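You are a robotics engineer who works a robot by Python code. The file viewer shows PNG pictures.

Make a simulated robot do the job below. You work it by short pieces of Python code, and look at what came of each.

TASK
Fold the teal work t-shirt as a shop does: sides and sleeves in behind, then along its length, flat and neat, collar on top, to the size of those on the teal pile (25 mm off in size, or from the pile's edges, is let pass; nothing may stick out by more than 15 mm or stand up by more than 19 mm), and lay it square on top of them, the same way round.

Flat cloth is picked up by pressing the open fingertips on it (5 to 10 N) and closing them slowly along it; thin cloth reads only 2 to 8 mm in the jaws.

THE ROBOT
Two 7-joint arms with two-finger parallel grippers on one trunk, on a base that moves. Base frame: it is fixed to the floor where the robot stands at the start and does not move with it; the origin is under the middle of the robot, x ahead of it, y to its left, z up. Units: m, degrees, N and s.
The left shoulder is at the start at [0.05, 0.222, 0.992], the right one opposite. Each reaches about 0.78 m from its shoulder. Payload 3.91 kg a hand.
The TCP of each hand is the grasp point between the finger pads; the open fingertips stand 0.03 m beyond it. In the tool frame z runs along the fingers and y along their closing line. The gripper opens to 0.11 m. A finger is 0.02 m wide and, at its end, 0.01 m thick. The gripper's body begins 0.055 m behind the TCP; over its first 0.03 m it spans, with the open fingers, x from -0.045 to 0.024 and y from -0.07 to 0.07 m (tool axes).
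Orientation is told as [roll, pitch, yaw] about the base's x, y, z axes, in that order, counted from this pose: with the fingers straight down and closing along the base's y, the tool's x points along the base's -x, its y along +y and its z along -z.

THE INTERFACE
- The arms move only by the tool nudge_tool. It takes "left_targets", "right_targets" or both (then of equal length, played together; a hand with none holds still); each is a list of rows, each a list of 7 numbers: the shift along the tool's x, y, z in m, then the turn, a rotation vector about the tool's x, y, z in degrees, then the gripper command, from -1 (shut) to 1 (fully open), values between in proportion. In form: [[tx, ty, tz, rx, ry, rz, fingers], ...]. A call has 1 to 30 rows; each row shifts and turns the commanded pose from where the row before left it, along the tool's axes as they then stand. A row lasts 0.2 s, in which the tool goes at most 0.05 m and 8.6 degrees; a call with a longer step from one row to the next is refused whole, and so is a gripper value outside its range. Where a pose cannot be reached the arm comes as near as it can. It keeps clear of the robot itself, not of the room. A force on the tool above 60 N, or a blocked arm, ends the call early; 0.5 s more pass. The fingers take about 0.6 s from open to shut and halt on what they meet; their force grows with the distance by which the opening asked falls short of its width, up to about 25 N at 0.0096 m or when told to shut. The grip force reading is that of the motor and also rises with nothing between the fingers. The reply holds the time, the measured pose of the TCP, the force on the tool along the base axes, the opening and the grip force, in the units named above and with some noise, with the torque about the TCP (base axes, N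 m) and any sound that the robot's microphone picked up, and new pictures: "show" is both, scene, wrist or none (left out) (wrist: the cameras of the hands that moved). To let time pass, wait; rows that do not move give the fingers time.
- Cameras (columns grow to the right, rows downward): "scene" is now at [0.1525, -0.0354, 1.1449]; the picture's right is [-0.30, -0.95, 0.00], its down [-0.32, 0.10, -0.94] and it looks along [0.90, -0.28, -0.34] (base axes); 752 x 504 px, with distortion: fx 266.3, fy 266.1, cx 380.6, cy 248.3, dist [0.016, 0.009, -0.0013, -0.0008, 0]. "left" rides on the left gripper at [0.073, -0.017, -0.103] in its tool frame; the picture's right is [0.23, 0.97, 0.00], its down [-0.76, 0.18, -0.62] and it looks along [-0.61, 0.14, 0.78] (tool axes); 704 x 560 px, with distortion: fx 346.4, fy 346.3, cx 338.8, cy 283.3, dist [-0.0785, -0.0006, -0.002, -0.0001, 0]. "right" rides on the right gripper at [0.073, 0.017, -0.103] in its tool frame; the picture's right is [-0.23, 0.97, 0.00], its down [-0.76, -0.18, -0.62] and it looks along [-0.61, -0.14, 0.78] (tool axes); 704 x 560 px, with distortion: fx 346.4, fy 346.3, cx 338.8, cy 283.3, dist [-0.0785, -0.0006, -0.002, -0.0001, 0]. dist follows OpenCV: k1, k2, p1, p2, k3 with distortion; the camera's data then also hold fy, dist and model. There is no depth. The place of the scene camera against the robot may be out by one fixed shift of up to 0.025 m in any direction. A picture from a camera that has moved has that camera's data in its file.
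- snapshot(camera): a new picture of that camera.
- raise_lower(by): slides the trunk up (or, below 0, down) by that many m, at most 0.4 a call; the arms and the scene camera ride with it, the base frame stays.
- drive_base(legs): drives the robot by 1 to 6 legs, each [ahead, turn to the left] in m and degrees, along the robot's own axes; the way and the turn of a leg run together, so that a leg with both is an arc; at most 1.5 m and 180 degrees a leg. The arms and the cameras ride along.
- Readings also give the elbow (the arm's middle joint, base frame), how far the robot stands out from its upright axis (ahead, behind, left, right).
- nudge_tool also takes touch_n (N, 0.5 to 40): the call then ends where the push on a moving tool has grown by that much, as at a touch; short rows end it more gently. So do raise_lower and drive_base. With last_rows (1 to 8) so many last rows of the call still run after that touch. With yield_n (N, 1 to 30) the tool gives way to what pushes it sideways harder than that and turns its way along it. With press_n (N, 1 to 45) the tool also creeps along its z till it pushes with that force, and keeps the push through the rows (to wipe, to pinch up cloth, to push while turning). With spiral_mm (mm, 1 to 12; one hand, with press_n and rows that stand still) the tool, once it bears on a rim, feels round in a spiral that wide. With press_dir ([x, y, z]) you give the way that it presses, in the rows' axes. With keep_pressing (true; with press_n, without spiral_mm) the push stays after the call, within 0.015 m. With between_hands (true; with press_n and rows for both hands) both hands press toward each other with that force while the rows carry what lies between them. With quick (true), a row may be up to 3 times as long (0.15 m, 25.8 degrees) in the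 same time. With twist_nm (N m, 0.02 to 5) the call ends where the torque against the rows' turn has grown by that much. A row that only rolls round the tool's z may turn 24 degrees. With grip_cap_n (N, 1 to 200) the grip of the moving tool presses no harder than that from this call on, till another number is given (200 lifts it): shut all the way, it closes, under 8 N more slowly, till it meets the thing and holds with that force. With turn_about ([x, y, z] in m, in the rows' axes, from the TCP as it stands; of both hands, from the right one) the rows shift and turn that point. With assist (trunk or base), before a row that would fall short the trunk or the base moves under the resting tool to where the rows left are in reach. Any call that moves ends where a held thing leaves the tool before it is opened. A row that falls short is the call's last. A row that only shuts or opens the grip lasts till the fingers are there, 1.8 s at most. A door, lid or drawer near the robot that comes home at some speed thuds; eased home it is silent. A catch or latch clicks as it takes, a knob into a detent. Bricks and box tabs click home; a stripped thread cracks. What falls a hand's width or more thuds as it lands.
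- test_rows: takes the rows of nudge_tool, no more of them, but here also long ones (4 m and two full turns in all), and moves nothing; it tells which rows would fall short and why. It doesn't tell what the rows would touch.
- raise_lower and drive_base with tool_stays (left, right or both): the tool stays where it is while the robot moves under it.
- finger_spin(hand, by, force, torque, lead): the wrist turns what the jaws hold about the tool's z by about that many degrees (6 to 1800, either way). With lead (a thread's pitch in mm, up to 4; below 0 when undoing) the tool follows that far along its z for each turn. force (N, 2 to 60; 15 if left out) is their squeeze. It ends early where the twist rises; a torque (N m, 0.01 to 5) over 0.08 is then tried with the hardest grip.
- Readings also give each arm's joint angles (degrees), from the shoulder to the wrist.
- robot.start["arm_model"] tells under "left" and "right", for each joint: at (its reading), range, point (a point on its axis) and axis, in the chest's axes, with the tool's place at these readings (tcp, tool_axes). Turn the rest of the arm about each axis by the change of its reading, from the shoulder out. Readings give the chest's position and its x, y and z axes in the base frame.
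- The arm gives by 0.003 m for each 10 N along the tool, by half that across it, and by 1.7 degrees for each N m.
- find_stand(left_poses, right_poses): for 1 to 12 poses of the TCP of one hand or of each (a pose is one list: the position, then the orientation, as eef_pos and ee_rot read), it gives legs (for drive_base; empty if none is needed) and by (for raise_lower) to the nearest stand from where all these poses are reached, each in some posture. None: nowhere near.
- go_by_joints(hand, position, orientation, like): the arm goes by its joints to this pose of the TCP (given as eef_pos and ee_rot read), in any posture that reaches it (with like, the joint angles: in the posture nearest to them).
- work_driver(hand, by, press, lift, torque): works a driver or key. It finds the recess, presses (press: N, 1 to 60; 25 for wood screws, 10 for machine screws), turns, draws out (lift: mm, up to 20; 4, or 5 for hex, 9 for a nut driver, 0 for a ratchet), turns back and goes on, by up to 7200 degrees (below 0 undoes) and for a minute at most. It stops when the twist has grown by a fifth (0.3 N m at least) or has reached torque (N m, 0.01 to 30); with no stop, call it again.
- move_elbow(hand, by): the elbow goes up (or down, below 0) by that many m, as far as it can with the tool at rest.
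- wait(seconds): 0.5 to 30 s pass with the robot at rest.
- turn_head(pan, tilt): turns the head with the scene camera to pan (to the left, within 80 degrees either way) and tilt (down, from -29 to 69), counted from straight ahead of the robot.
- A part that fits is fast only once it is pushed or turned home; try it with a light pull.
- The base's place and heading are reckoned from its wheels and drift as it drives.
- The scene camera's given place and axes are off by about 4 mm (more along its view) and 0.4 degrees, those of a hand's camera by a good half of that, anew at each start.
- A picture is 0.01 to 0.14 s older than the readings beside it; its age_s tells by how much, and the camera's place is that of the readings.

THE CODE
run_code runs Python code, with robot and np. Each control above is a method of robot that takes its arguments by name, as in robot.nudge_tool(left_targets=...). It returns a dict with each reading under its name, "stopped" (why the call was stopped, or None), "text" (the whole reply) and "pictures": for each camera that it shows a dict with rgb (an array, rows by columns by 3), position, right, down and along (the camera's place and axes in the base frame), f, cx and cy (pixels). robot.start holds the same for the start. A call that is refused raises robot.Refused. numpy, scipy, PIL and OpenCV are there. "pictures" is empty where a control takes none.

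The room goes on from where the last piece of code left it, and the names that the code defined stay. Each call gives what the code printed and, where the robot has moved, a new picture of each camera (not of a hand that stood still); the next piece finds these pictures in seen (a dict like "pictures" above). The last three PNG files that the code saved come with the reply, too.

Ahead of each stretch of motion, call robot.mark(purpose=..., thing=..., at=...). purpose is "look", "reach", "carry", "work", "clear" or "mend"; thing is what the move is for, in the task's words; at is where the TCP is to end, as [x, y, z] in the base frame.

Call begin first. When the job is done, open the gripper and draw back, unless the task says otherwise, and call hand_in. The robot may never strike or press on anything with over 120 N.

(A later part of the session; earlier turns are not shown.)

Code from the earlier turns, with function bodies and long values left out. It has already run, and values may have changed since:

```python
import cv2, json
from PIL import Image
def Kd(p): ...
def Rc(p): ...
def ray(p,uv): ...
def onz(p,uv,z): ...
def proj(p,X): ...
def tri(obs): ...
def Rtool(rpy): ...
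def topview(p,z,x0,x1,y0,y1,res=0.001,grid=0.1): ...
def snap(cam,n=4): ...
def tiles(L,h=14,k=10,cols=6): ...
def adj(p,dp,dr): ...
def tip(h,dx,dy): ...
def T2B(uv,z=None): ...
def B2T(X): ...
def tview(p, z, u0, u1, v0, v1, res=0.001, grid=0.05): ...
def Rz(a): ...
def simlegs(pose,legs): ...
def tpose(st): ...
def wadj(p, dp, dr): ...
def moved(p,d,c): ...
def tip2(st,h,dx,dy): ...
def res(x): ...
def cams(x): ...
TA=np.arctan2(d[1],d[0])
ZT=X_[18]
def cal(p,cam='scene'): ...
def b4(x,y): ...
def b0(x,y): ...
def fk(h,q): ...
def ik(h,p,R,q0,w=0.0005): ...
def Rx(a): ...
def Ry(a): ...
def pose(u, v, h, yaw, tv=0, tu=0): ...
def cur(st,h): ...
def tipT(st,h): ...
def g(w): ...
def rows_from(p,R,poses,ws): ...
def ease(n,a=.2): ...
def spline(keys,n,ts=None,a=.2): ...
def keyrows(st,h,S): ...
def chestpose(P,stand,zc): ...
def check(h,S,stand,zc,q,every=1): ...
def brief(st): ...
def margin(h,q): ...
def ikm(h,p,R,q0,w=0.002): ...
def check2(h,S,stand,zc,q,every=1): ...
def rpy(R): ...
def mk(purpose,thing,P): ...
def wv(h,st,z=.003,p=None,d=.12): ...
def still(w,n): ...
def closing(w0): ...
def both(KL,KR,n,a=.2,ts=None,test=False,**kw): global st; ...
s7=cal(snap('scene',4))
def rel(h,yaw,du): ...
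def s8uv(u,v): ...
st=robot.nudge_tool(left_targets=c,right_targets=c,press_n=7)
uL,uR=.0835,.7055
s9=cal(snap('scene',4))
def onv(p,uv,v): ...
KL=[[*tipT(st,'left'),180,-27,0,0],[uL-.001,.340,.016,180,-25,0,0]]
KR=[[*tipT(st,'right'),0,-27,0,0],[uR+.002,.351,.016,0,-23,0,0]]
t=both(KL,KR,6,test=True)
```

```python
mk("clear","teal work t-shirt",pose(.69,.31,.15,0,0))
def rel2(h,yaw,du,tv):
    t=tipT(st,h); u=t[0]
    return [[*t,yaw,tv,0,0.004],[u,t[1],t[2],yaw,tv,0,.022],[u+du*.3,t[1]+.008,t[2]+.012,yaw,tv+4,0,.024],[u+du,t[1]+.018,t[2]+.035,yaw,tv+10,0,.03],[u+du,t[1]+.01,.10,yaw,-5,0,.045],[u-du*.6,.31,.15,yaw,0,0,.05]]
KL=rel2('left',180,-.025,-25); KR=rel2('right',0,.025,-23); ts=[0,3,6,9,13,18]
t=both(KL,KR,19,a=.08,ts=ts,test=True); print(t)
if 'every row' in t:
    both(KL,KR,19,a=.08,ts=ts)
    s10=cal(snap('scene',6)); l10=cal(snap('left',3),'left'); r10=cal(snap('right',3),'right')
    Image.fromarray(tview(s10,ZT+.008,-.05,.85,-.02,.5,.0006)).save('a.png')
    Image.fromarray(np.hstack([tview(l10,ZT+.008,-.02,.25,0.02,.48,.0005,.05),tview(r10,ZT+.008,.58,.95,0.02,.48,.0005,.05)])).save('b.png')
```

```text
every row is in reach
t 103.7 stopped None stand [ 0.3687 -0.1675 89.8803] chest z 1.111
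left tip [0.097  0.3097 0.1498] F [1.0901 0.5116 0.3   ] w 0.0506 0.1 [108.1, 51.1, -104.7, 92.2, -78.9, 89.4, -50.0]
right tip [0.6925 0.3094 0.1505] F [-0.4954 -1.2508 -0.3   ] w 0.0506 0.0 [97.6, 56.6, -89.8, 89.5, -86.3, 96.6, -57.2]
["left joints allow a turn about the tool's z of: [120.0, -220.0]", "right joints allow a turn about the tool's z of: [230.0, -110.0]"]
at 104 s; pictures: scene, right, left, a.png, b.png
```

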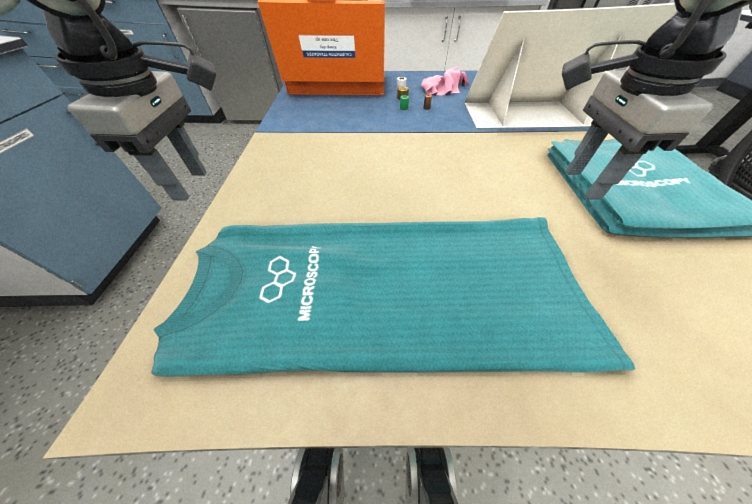

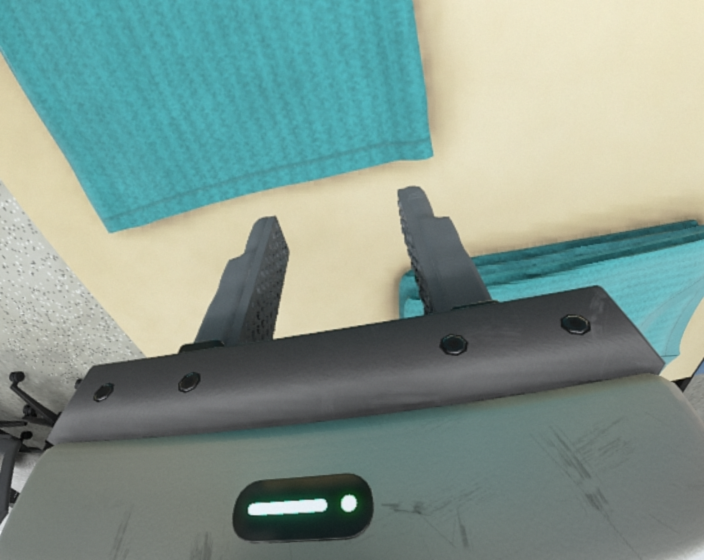

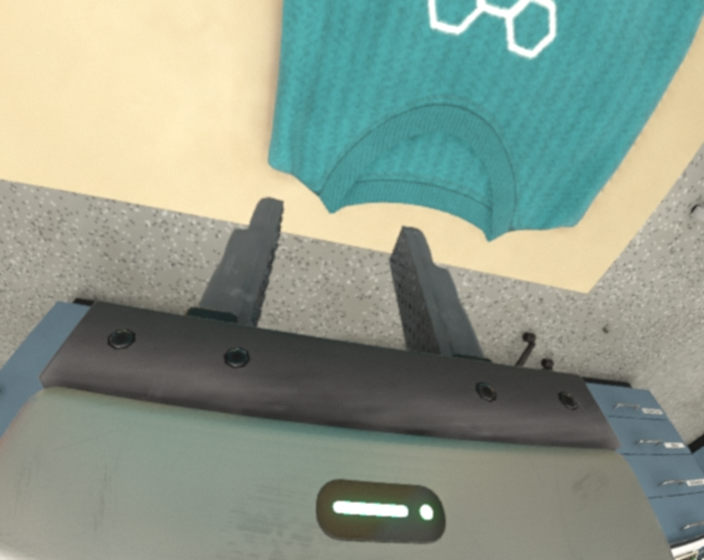

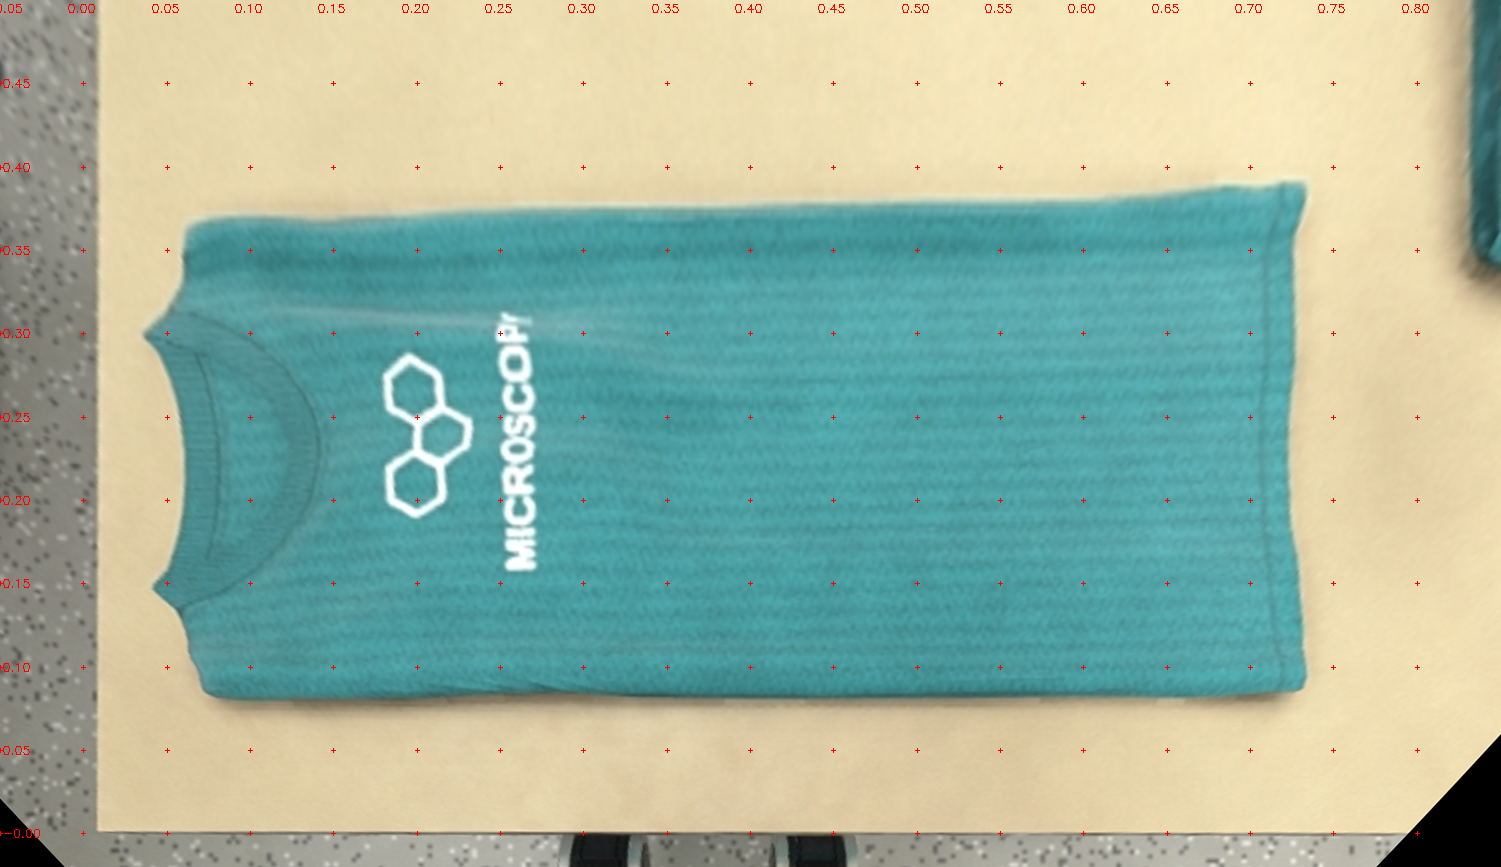

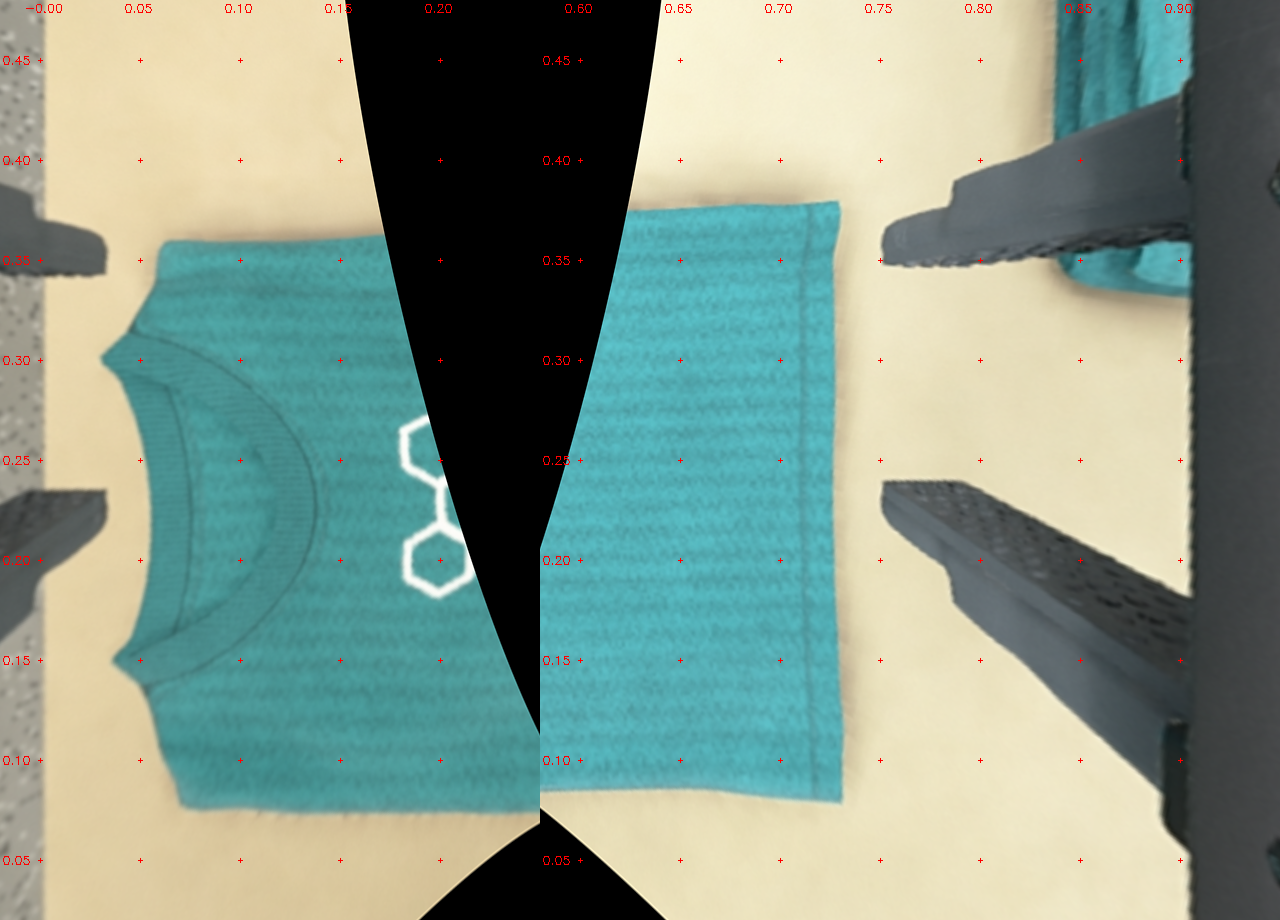

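```python
def back(p,u,v,z=.008): return proj(p,T2B([u,v],ZT+z))[0]
for n,a,c,b in [('collar near',(.041,.1475),l10,(.036,.15)),('collar far',(.0355,.2995),l10,(.030,.301)),('sh far',(.064,.367),l10,(.061,.359)),('sh near',(.072,.085),l10,(.0705,.077)),('hex',(.199,.1905),l10,(.199,.182)),('hem far',(.733,.391),r10,(.7295,.3795)),('hem near',(.733,.087),r10,(.7315,.079))]:
    X,e=tri([(s10,back(s10,*a)),(c,back(c,*b))]); print(n,B2T(X)-[0,0,ZT],e)
qL=check2('left',np.array([[.25,.15,.12,225,0,0,0],[.3955,.107,.0,270,0,0,0],[.3955,.107,.24,270,0,0,0]]),(.3687,-.1675,90),1.112,st['left_joint angles'])
qR=check2('right',np.array([[.5,.33,.12,45,0,0,0],[.391,.342,.0,90,0,0,0],[.391,.342,.24,90,0,0,0]]),(.3687,-.1675,90),1.112,st['right_joint angles'])
qL=check2('left',np.array([[.30,.16,.39,225,0,0,0],[.25,.27,.41,180,15,0,0]]),(.3687,-.1675,90),1.236,qL)
qR=check2('right',np.array([[.466,.326,.39,45,0,0,0],[.485,.27,.41,0,15,0,0]]),(.3687,-.1675,90),1.236,qR)
for h,u,yaw,q in (('left',.8625,180,qL),('right',1.0975,0,qR)):
    check2(h,np.array([[u,.5,.41,yaw,45,0,0],[u,.67,.40,yaw,70,0,0],[u,.66,.36,yaw,70,0,0],[u,.52,.21,yaw,55,0,0],[u,.355,.055,yaw,45,0,0],[u,.31,.09,yaw,40,0,0]]),(.98,-.14,90),1.236,q)
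```

```text
collar near [0.0361 0.1489 0.0047] [0.0016, 0.0016]
collar far [0.0309 0.3015 0.0057] [0.002, 0.002]
sh far [0.0668 0.3592 0.0155] [0.0029, 0.0029]
sh near [0.0742 0.0832 0.0134] [0.0017, 0.0017]
hex [0.2    0.1863 0.0142] [0.002, 0.002]
hem far [0.7235 0.3777 0.0202] [0.0013, 0.0013]
hem near [0.7283 0.0851 0.0142] [0.0007, 0.0007]
l [  0.25   0.15   0.12 225.     0.     0.  ] [ 108.   41. -102.  129.  -80.   81.   41.] 0.0 0.0 elbow [0.28 0.4  0.07]
l [  0.396   0.107   0.    270.      0.      0.   ] [  86.    8. -106.  115. -100.   77.  109.] 0.0 0.0 elbow [ 0.35  0.24 -0.02]
l [  0.396   0.107   0.24  270.      0.      0.   ] [123.  11. -89. 111. -58.  85.  98.] 0.0 0.0 elbow [0.3  0.26 0.16]
r [ 0.5   0.33  0.12 45.    0.    0.  ] [100.  30. -99.  85. -81.  87. -80.] 0.0 0.0 elbow [ 0.31 -0.35  0.04]
r [ 0.391  0.342  0.    90.     0.     0.   ] [  85.    9. -100.   67.  -90.   78. -122.] 0.0 0.0 elbow [ 0.35 -0.25 -0.03]
r [ 0.391  0.342  0.24  90.     0.     0.   ] [ 113.    8.  -99.   62.  -68.   96. -126.] 0.0 0.0 elbow [ 0.33 -0.24  0.11]
l [  0.3    0.16   0.39 225.     0.     0.  ] [125.  29. -94. 112. -56.  91.  37.] 0.0 0.0 elbow [0.27 0.35 0.15]
l [  0.25   0.27   0.41 180.    15.     0.  ] [126.  35. -98. 104. -73.  90. -23.] 0.0 0.0 elbow [0.26 0.38 0.15]
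r [ 0.466  0.326  0.39  45.     0.     0.   ] [ 121.   20. -105.   74.  -62.   94.  -84.] 0.0 0.0 elbow [ 0.3  -0.31  0.14]
r [ 0.485  0.27   0.41   0.    15.     0.   ] [ 128.   34. -101.  104.  -71.   88.  -23.] 0.0 0.0 elbow [ 0.25 -0.37  0.15]
l [  0.862   0.5     0.41  180.     45.      0.   ] [ 112.   27.  -99.   83. -109.   69.  -29.] 0.0 0.0 elbow [0.3  0.34 0.1 ]
l [  0.862   0.67    0.4   180.     70.      0.   ] [  98.    8. -103.   40. -131.   35.  -29.] 0.0 0.0 elbow [0.34 0.25 0.04]
l [  0.862   0.66    0.36  180.     70.      0.   ] [  96.   11. -105.   47. -140.   36.  -18.] 0.0 0.0 elbow [0.34 0.26 0.02]
l [  0.862   0.52    0.21  180.     55.      0.   ] [  87.   28. -105.   87. -150.   56.   -4.] 0.0 0.0 elbow [ 0.32  0.34 -0.02]
l [  0.862   0.355   0.055 180.     45.      0.   ] [  81.   28. -126.  107. -164.   65.   26.] 0.0 0.0 elbow [ 0.32  0.35 -0.05]
l [  0.862   0.31    0.09  180.     40.      0.   ] [  77.   36. -114.  119. -158.   74.   14.] 0.0 0.0 elbow [ 0.29  0.38 -0.07]
r [ 1.098  0.5    0.41   0.    45.     0.   ] [ 113.   27. -100.   83. -108.   69.  -29.] 0.0 0.0 elbow [ 0.3  -0.34  0.1 ]
r [ 1.098  0.67   0.4    0.    70.     0.   ] [  99.    8. -103.   40. -131.   35.  -29.] 0.0 0.0 elbow [ 0.34 -0.25  0.04]
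r [ 1.098  0.66   0.36   0.    70.     0.   ] [  96.   11. -105.   47. -140.   36.  -18.] 0.0 0.0 elbow [ 0.34 -0.26  0.02]
r [ 1.098  0.52   0.21   0.    55.     0.   ] [  87.   28. -105.   87. -150.   56.   -3.] 0.0 0.0 elbow [ 0.32 -0.34 -0.02]
r [ 1.098  0.355  0.055  0.    45.     0.   ] [  81.   28. -126.  107. -164.   65.   26.] 0.0 0.0 elbow [ 0.32 -0.35 -0.05]
r [ 1.098  0.31   0.09   0.    40.     0.   ] [  77.   36. -114.  119. -158.   74.   14.] 0.0 0.0 elbow [ 0.29 -0.38 -0.07]
at 104 s; pictures: none, as the robot has not moved
```

```python
mk("reach","teal work t-shirt, middle of its length",pose(.391,.342,0,90))
KL=[[*tipT(st,'left'),180,0,0,.05],[.30,.14,.11,245,0,0,.06],[.3955,.107,.035,271,0,0,.06]]
KR=[[*tipT(st,'right'),0,0,0,.05],[.48,.345,.11,65,0,0,.06],[.391,.342,.035,91,0,0,.06]]
t=both(KL,KR,17,test=True); print(t)
if 'every row' in t:
    both(KL,KR,17,show='both')
    Image.fromarray(np.hstack([wv('left',st,.012)[:599],wv('right',st,.012)[:599]])).save('a.png')
```

```text
every row is in reach
t 107.6 stopped None stand [ 0.3687 -0.1675 89.8803] chest z 1.1111
left tip [0.3956 0.1071 0.035 ] F [1.1945 0.2304 1.3   ] w 0.0596 0.0 [100.9, 5.9, -110.3, 117.0, -88.8, 68.1, 110.2]
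right tip [0.3904 0.3427 0.0355] F [-2.006 -1.492  0.1  ] w 0.0594 0.1 [85.2, 9.5, -93.7, 67.5, -92.5, 84.4, -122.6]
["left joints allow a turn about the tool's z of: [280.0, -60.0]", "right joints allow a turn about the tool's z of: [290.0, -50.0]"]
at 108 s; pictures: scene, right, left, a.png
```

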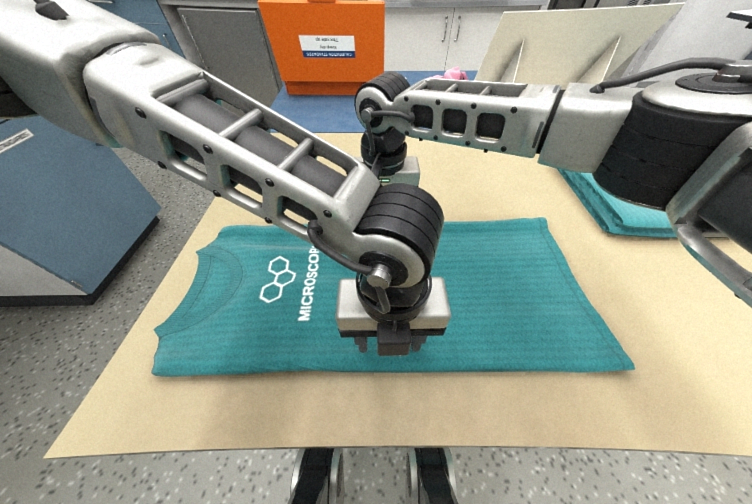

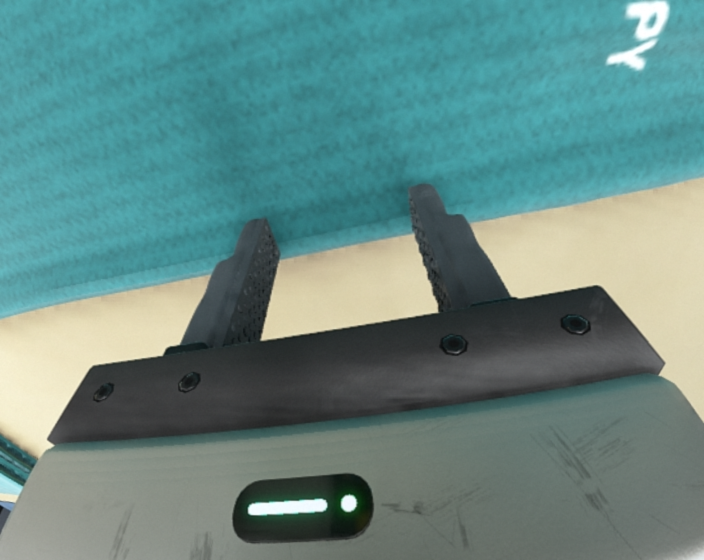

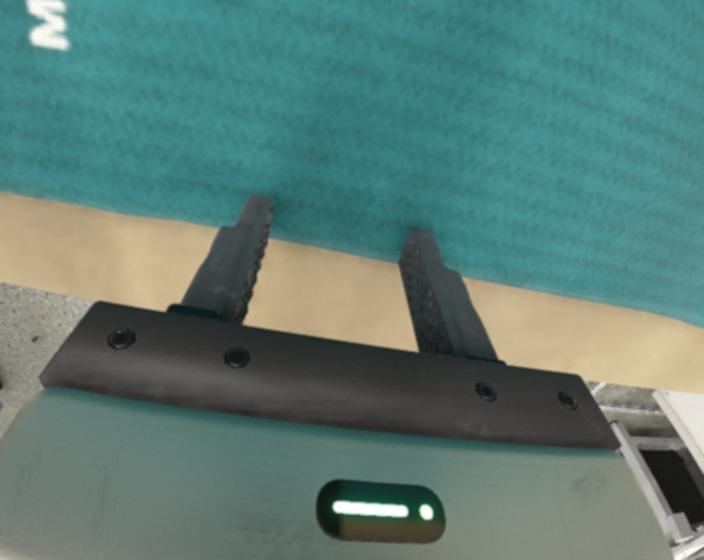

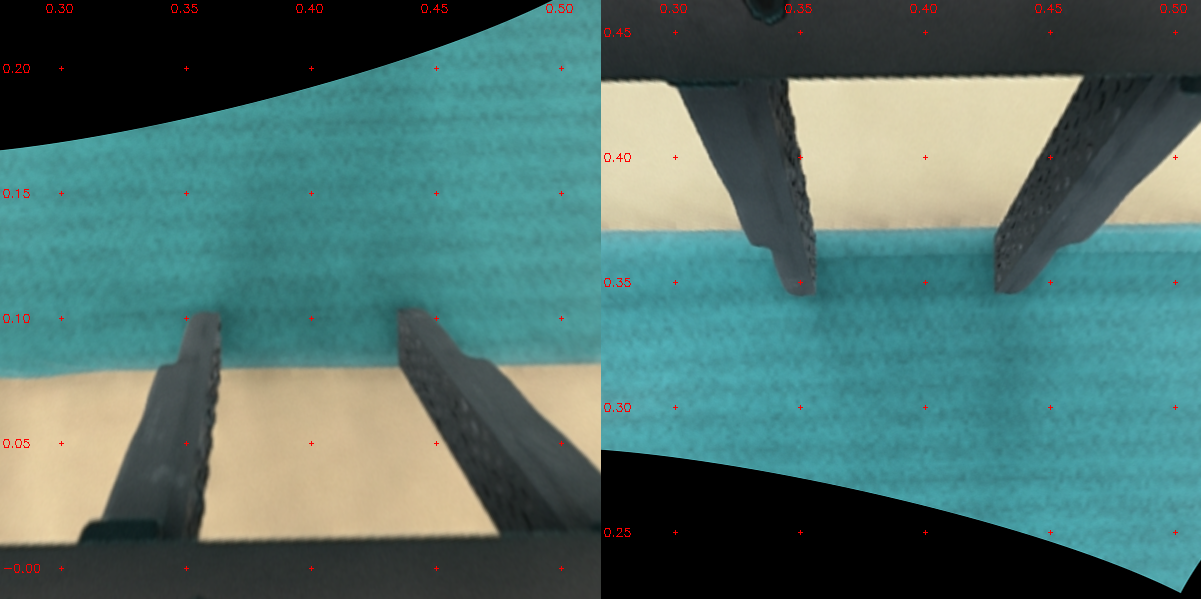

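```python
both([[*tipT(st,'left'),271,0,0,.06],[.3955,.106,.012,271,0,0,.06]],[[*tipT(st,'right'),91,0,0,.06],[.391,.347,.012,91,0,0,.06]],4)
c=still(.06,4)+[[0,0,0,0,0,0,g(w)] for w in (.051,.042,.033,.024,.015,0)]
st=robot.nudge_tool(left_targets=c,right_targets=c,press_n=8); brief(st)
```

```text
t 108.9 stopped None stand [ 0.3687 -0.1675 89.8803] chest z 1.1118
left tip [0.3956 0.1053 0.0123] F [1.382  0.3001 1.    ] w 0.0596 0.0 [99.0, 4.5, -113.6, 116.2, -91.9, 65.6, 111.4]
right tip [0.3911 0.3472 0.0121] F [-1.4381 -3.3079 -0.1   ] w 0.0594 0.0 [82.9, 9.0, -94.7, 65.6, -94.1, 81.5, -124.2]
["left joints allow a turn about the tool's z of: [280.0, -60.0]", "right joints allow a turn about the tool's z of: [300.0, -40.0]"]
t 116.9 stopped None stand [ 0.3687 -0.1675 89.8803] chest z 1.1118
left tip [0.3959 0.1053 0.0056] F [1.2079 0.7688 8.    ] w 0.0088 7.0 [98.1, 4.6, -114.3, 115.8, -93.2, 64.9, 111.4]
right tip [0.3903 0.3472 0.0059] F [-2.1694 -1.3393  7.4   ] w 0.0077 24.0 [82.2, 9.0, -94.9, 65.4, -94.5, 80.5, -124.5]
["left joints allow a turn about the tool's z of: [280.0, -60.0]", "right joints allow a turn about the tool's z of: [300.0, -40.0]"]
at 117 s; pictures: scene, right, left
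```

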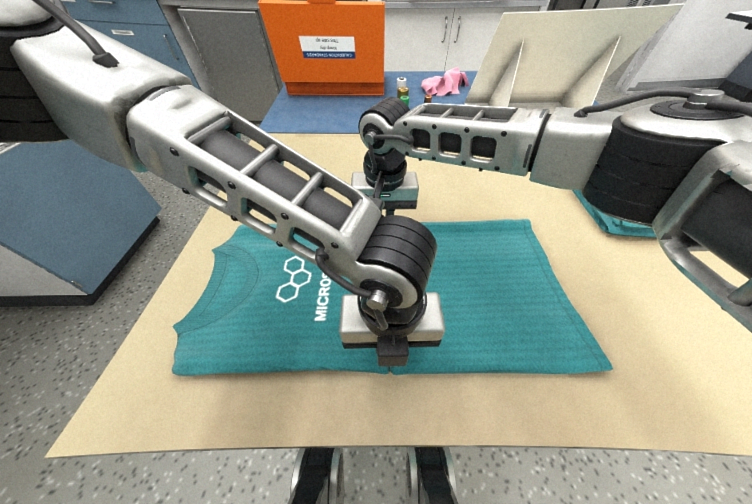

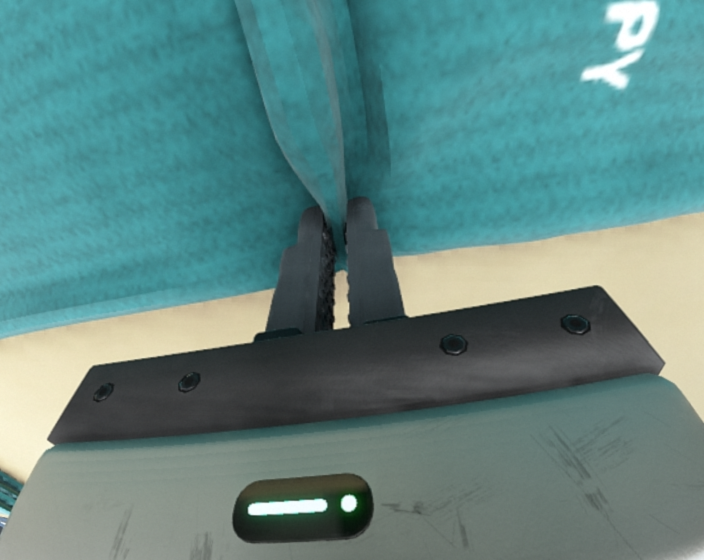

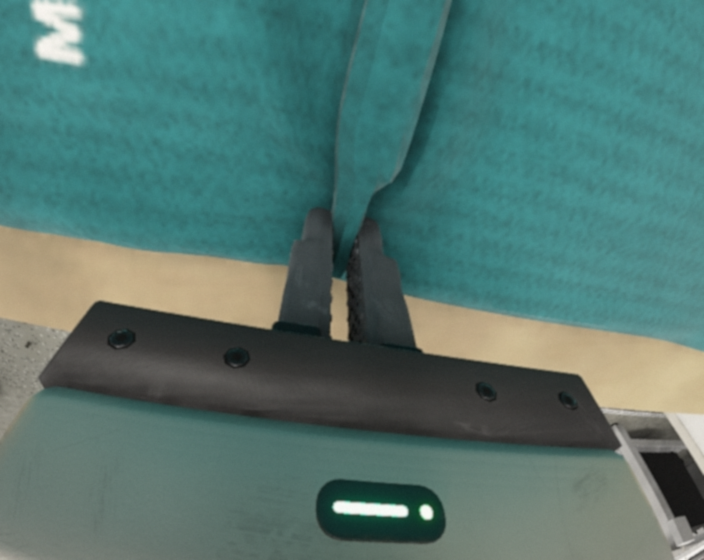

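```python
s11=cal(snap('scene',4))
Image.fromarray(tview(s11,ZT+.008,-.05,.85,-.02,.5,.0006)).save('a.png')
mk("work","teal work t-shirt, folded along its length",pose(.391,.347,.37,91))
both([[*tipT(st,'left'),271,0,0,0],[.3958,.1045,.13,271,0,0,0]],[[*tipT(st,'right'),91,0,0,0],[.3905,.3478,.13,91,0,0,0]],12)
```

```text
t 119.8 stopped None stand [ 0.3687 -0.1675 89.8803] chest z 1.1118
left tip [0.3957 0.1048 0.1276] F [ 1.6151 -0.0401 -0.9   ] w 0.0086 6.2 [109.8, 9.1, -98.8, 118.0, -75.0, 76.5, 106.7]
right tip [0.3899 0.3486 0.1254] F [-1.0979 -3.0748 -0.3   ] w 0.0075 23.3 [93.5, 8.9, -89.2, 66.3, -87.5, 93.0, -123.7]
["left joints allow a turn about the tool's z of: [280.0, -100.0]", "right joints allow a turn about the tool's z of: [300.0, -40.0]"]
at 120 s; pictures: scene, right, left, a.png
```

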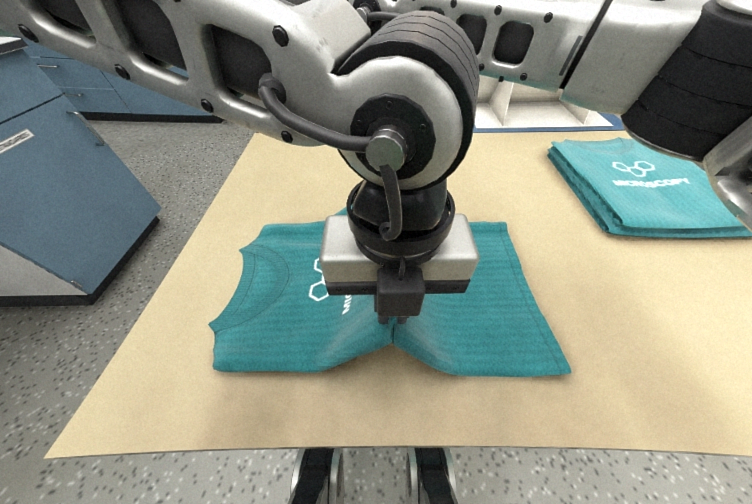

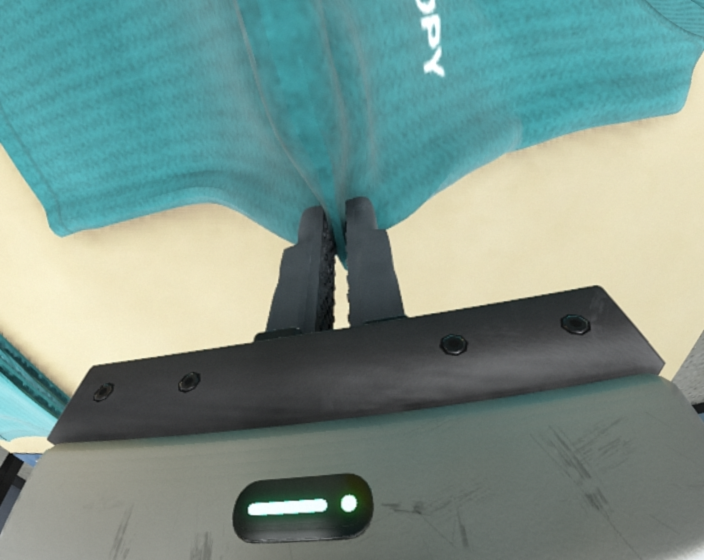

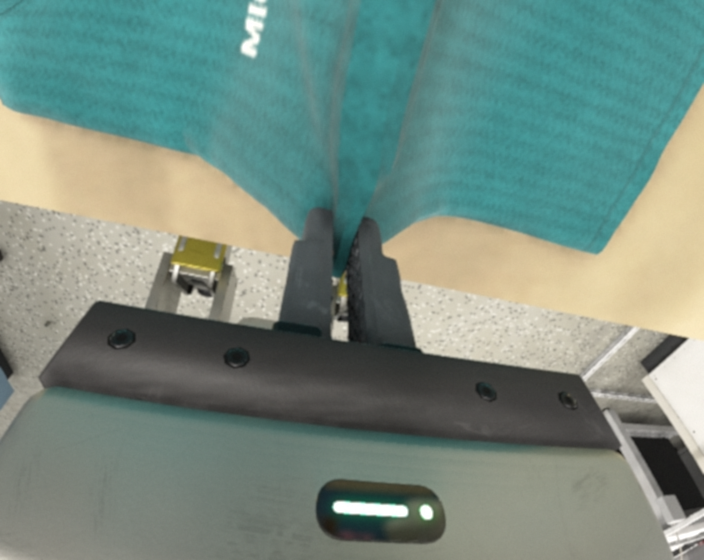

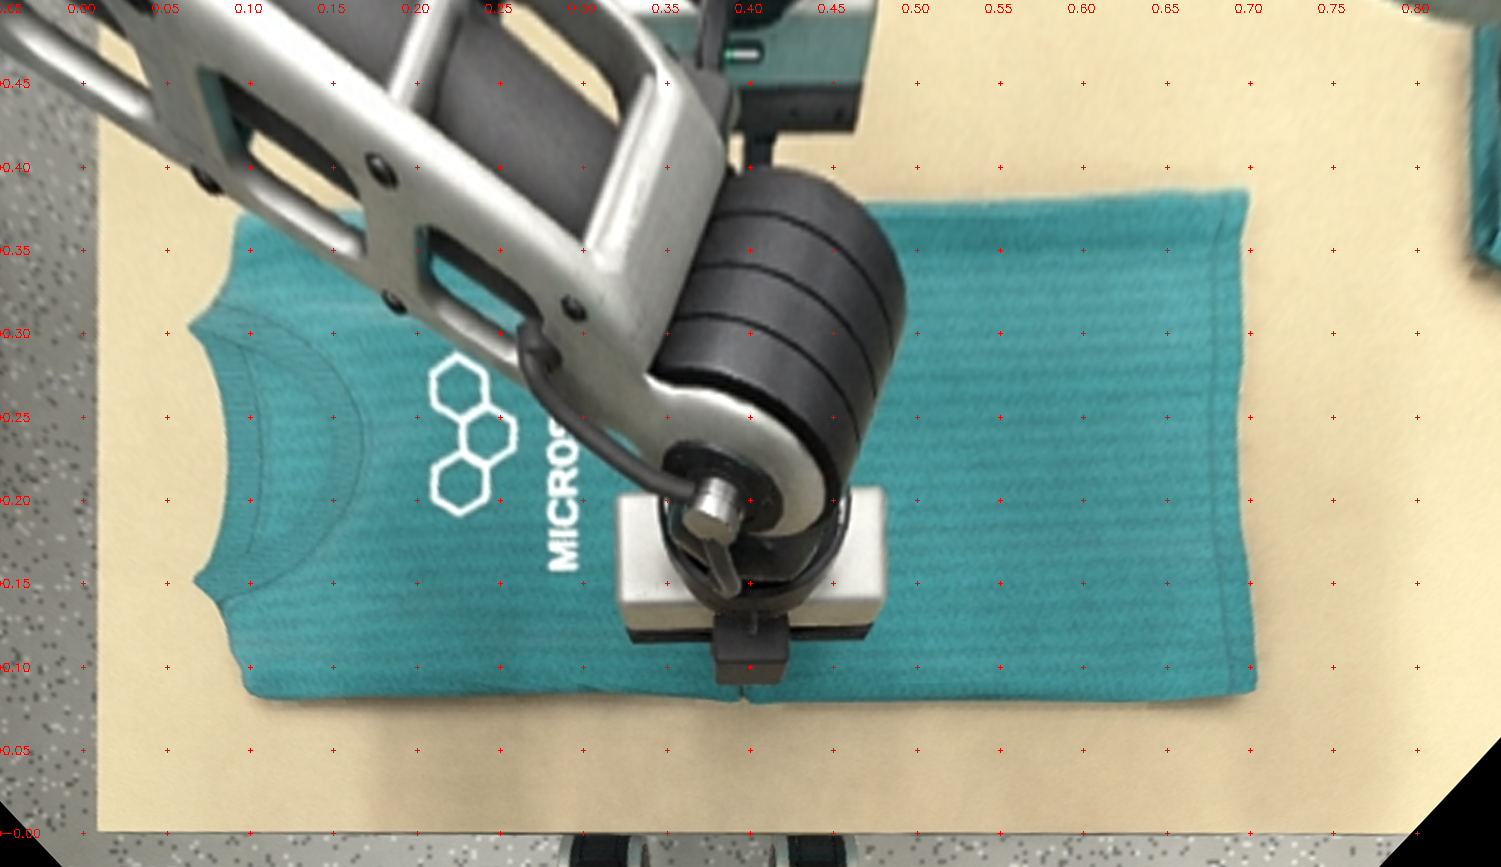

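```python
st=robot.raise_lower(by=0.12); brief(st)
tl,tr=tipT(st,'left'),tipT(st,'right')
KL=[[*tl,271,0,0,0],[.3958,.1245,.375,271,0,0,0]]; KR=[[*tr,91,0,0,0],[.3905,.3678,.375,91,0,0,0]]
t=both(KL,KR,10,test=True); print(t)
if 'every row' in t: both(KL,KR,10)
```

```text
t 122.0 stopped None stand [ 0.3687 -0.1675 89.8803] chest z 1.2302
left tip [0.396  0.1046 0.2463] F [1.0419 0.067  0.6   ] w 0.0086 6.6 [110.3, 9.0, -99.1, 118.0, -74.6, 76.0, 106.6]
right tip [0.39   0.3489 0.2442] F [-2.0542 -1.9366 -1.4   ] w 0.0075 24.4 [93.6, 8.9, -89.3, 66.3, -87.4, 92.9, -123.7]
every row is in reach
t 124.6 stopped None stand [ 0.3687 -0.1675 89.8803] chest z 1.2302
left tip [0.3955 0.1253 0.3764] F [ 0.2705  0.4205 -0.4   ] w 0.0086 6.4 [120.2, 11.6, -86.2, 105.8, -58.9, 91.1, 97.0]
right tip [0.3911 0.3686 0.3757] F [-2.9541 -1.5242 -0.5   ] w 0.0075 23.7 [106.1, 1.5, -84.0, 46.9, -82.1, 105.5, -133.9]
["left joints allow a turn about the tool's z of: [280.0, -90.0]", "right joints allow a turn about the tool's z of: [310.0, -30.0]"]
at 125 s; pictures: scene, right, left
```

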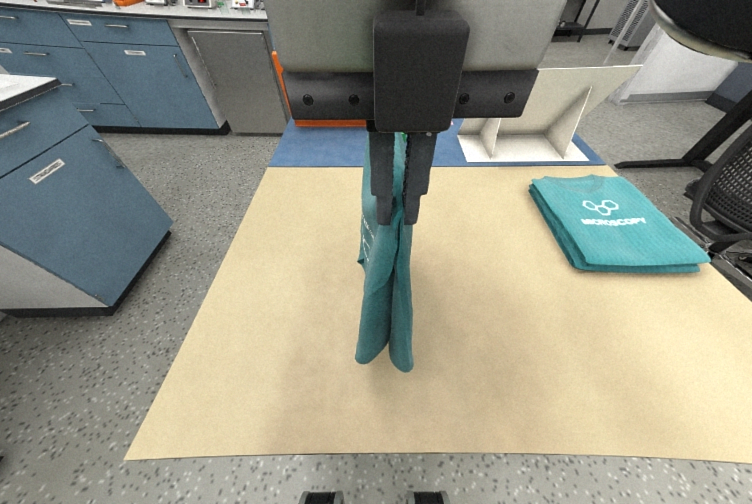

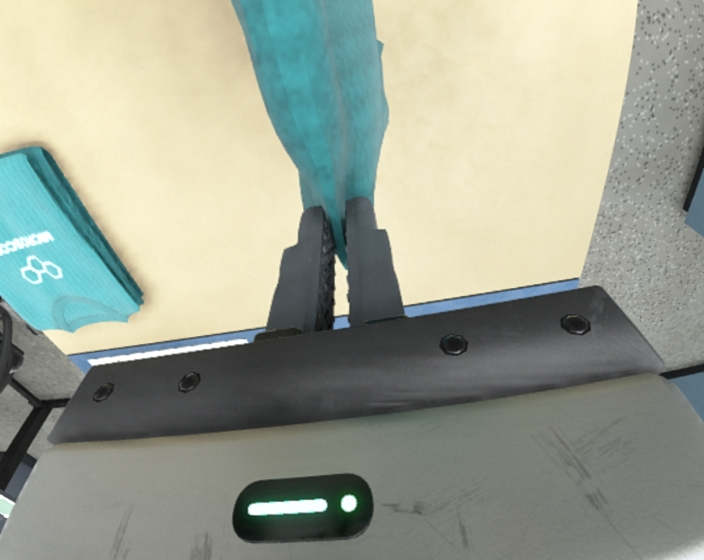

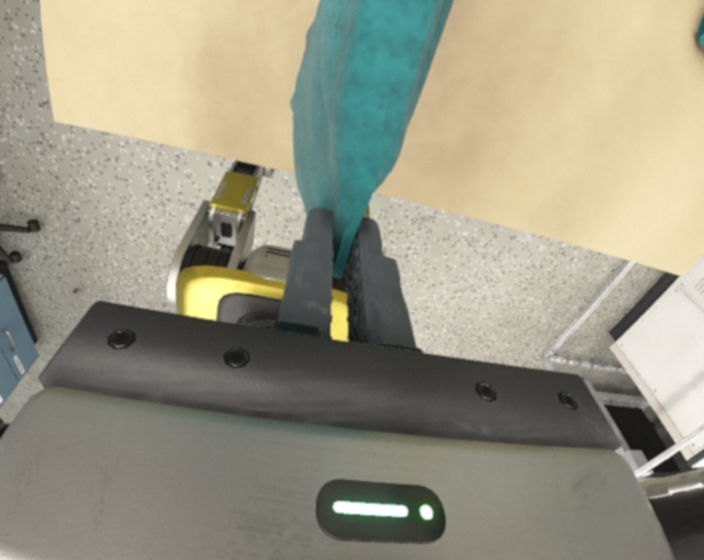

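```python
mk("carry","folded teal work t-shirt, to the teal pile",pose(1.10,.355,.055,0,42))
tl,tr=tipT(st,'left'),tipT(st,'right'); HW=np.linalg.norm((tr-tl)[:2])/2; cc=(tl+tr)/2; print(HW,cc)
def pairS(keys,n,a=.2,ts=None):
    S=spline(keys,n,ts,a); L=S.copy(); R=S.copy()
    d=np.c_[np.cos(np.radians(S[:,3])),np.sin(np.radians(S[:,3]))]*HW
    L[:,:2]-=d; R[:,:2]+=d; L[:,3]+=180
    return L,R
def pair(keys,n,a=.2,ts=None,test=False,**kw):
    global st
    L,R=pairS(keys,n,a,ts); rl=keyrows(st,'left',L); rr=keyrows(st,'right',R)
    if test: return robot.test_rows(left_targets=rl,right_targets=rr)['text']
    st=robot.nudge_tool(left_targets=rl,right_targets=rr,**kw); brief(st)
K=[[*cc,91,0,0,0],[.38,.27,.39,45,3,0,0],[.369,.30,.40,0,15,0,0]]
t=pair(K,22,a=.3,test=True); print(t)
if 'every row' in t: pair(K,22,a=.3)
```

```text
0.12166307033839925 [0.3933 0.2469 0.376 ]
every row is in reach
t 129.8 stopped None stand [ 0.3687 -0.1675 89.8803] chest z 1.2315
left tip [0.2478 0.3007 0.3986] F [ 0.675  -1.2427 -0.5   ] w 0.0086 6.2 [110.4, 33.6, -82.4, 97.5, -84.0, 100.0, -25.2]
right tip [0.4906 0.3005 0.4001] F [-1.1571  0.5302 -1.5   ] w 0.0073 23.1 [111.3, 32.8, -83.4, 96.6, -83.2, 99.6, -25.9]
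["left joints allow a turn about the tool's z of: [140.0, -200.0]", "right joints allow a turn about the tool's z of: [200.0, -140.0]"]
at 130 s; pictures: scene, right, left
```

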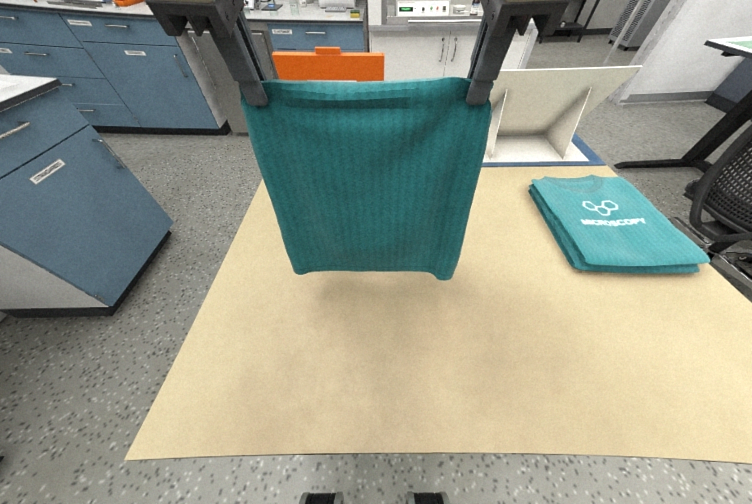

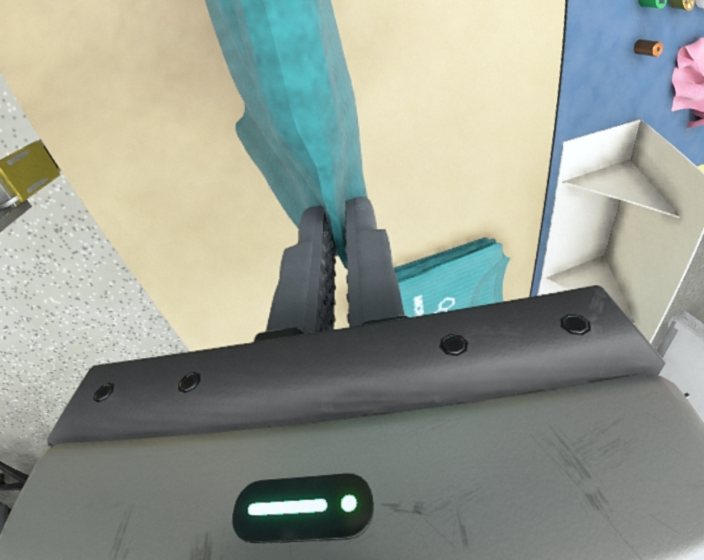

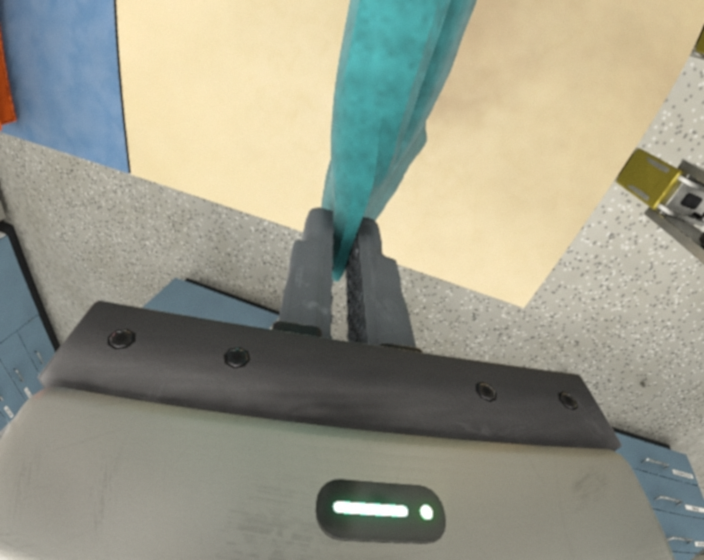

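```python
s12=cal(snap('scene',4))
print(onv(s12,[(296,274),(447,279),(370,271),(241,100),(491,100),(268,190),(474,190)],.295))
legs=[[-.18*np.pi/2,-90],[.635,0],[.165*np.pi/2,90]]
o=simlegs(tpose(st),legs); print(o[[49,99,149]])
st=robot.drive_base(legs=legs); brief(st)
```

```text
[[0.2073 0.295  0.0575]
 [0.5285 0.295  0.0361]
 [0.3625 0.295  0.0672]
 [0.2287 0.295  0.3964]
 [0.5078 0.295  0.3969]
 [0.2185 0.295  0.2739]
 [0.5227 0.295  0.2732]]
[[ 0.1883 -0.3472 -0.1197]
 [ 0.8233 -0.3485 -0.1197]
 [ 0.9887 -0.1838 89.8803]]
t 141.5 stopped None stand [ 0.9898 -0.1912 89.8803] chest z 1.2315
left tip [0.8661 0.2772 0.3987] F [ 0.7392  0.5946 -0.3   ] w 0.0084 5.5 [110.4, 33.6, -82.3, 97.5, -84.0, 100.2, -25.1]
right tip [1.1087 0.278  0.4002] F [-2.5765 -0.5305 -0.3   ] w 0.0068 22.0 [111.1, 33.3, -83.1, 97.1, -83.3, 99.2, -25.7]
['cut short: leg 1, 3']
at 142 s; pictures: scene, right, left
```

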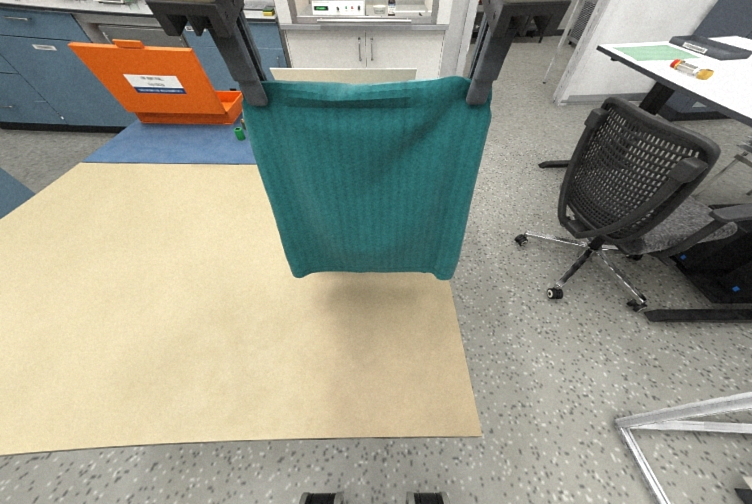

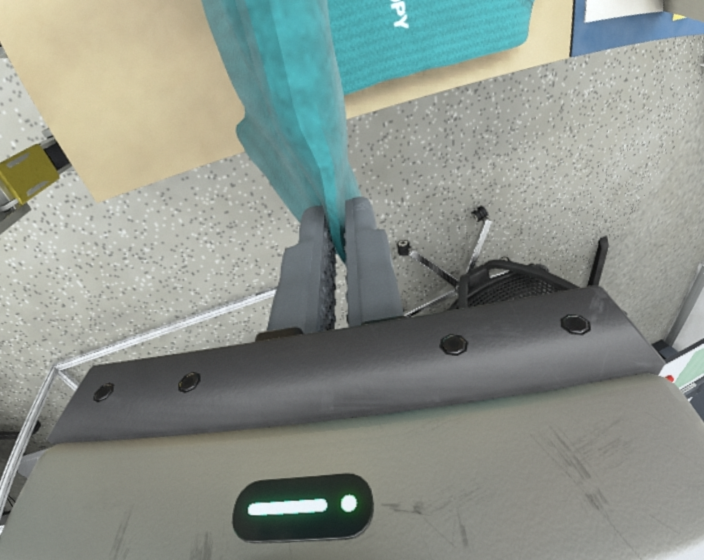

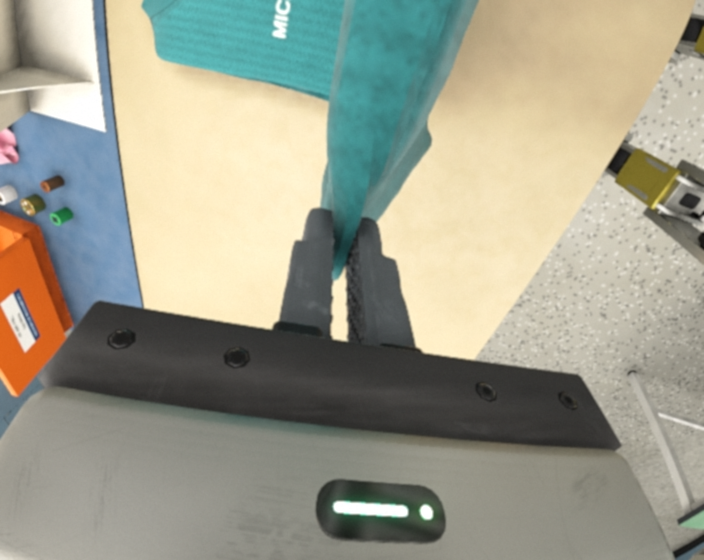

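```python
st13=st; s13=cal(snap('scene',6)); l13=cal(snap('left',4),'left'); r13=cal(snap('right',4),'right')
def edge_pts(p,cols,r0,r1):
    im=cv2.GaussianBlur(p['rgb'].astype(np.float32),(5,1),0); y=im[...,0]-im[...,2]+.3*im.mean(2); o=[]
    for c in cols:
        d=-np.diff(y[r0:r1,c]); i=int(np.argmax(d[1:-1]))+1; o.append((c,r0+i+.5+(d[i+1]-d[i-1])/(2*(2*d[i]-d[i+1]-d[i-1]))))
    return np.array(o)
for nm,p,cols in (('before',s12,range(140,740,20)),('now',s13,range(20,475,20))):
    E=B2T(onz(p,edge_pts(p,cols,425,470),ZT)); k=np.polyfit(E[:,0],E[:,1],1); print(nm,np.degrees(k[0]),np.polyval(k,[.37,.98]),np.std(E[:,1]-np.polyval(k,E[:,0])))
print('corner',B2T(onz(s13,[(482,435.5)],ZT)),B2T(onz(r13,[(103,202)],ZT)))
print('edges r',B2T(onz(r13,[(2,25),(60,130),(230,156),(400,103),(560,60),(575,5)],ZT)))
print('edges l',B2T(onz(l13,[(690,10),(610,165),(480,355),(107,5),(142,300)],ZT)))
A=tview(l13,ZT+.03,.75,1.0,.25,.8,.0006); B=tview(r13,ZT+.03,.95,1.22,.25,.8,.0006)
Image.fromarray(np.hstack([A,B])).save('a.png')
print(B2T(l13['position']),B2T(r13['position']))
```

```text
before -0.07472013260294741 [0.0013 0.0005] 0.00018002363393666965
now 0.4530816215080211 [-0.0066 -0.0018] 0.00015470144491348288
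corner [[1.1634 0.0001 0.7988]] [[1.1669 0.007  0.7988]]
edges r [[0.9277 0.0083 0.7988]
 [1.061  0.0094 0.7988]
 [1.1634 0.2045 0.7988]
 [1.1618 0.4701 0.7988]
 [1.1597 0.759  0.7988]
 [1.0823 0.7818 0.7988]]
edges l [[ 1.0764 -0.0013  0.7988]
 [ 0.8757 -0.0092  0.7988]
 [ 0.4757 -0.015   0.7988]
 [ 0.8906  0.7686  0.7988]
 [ 0.2676  0.7703  0.7988]]
[0.9388 0.2597 1.3305] [1.0386 0.2602 1.3319]
at 143 s; pictures: a.png
```

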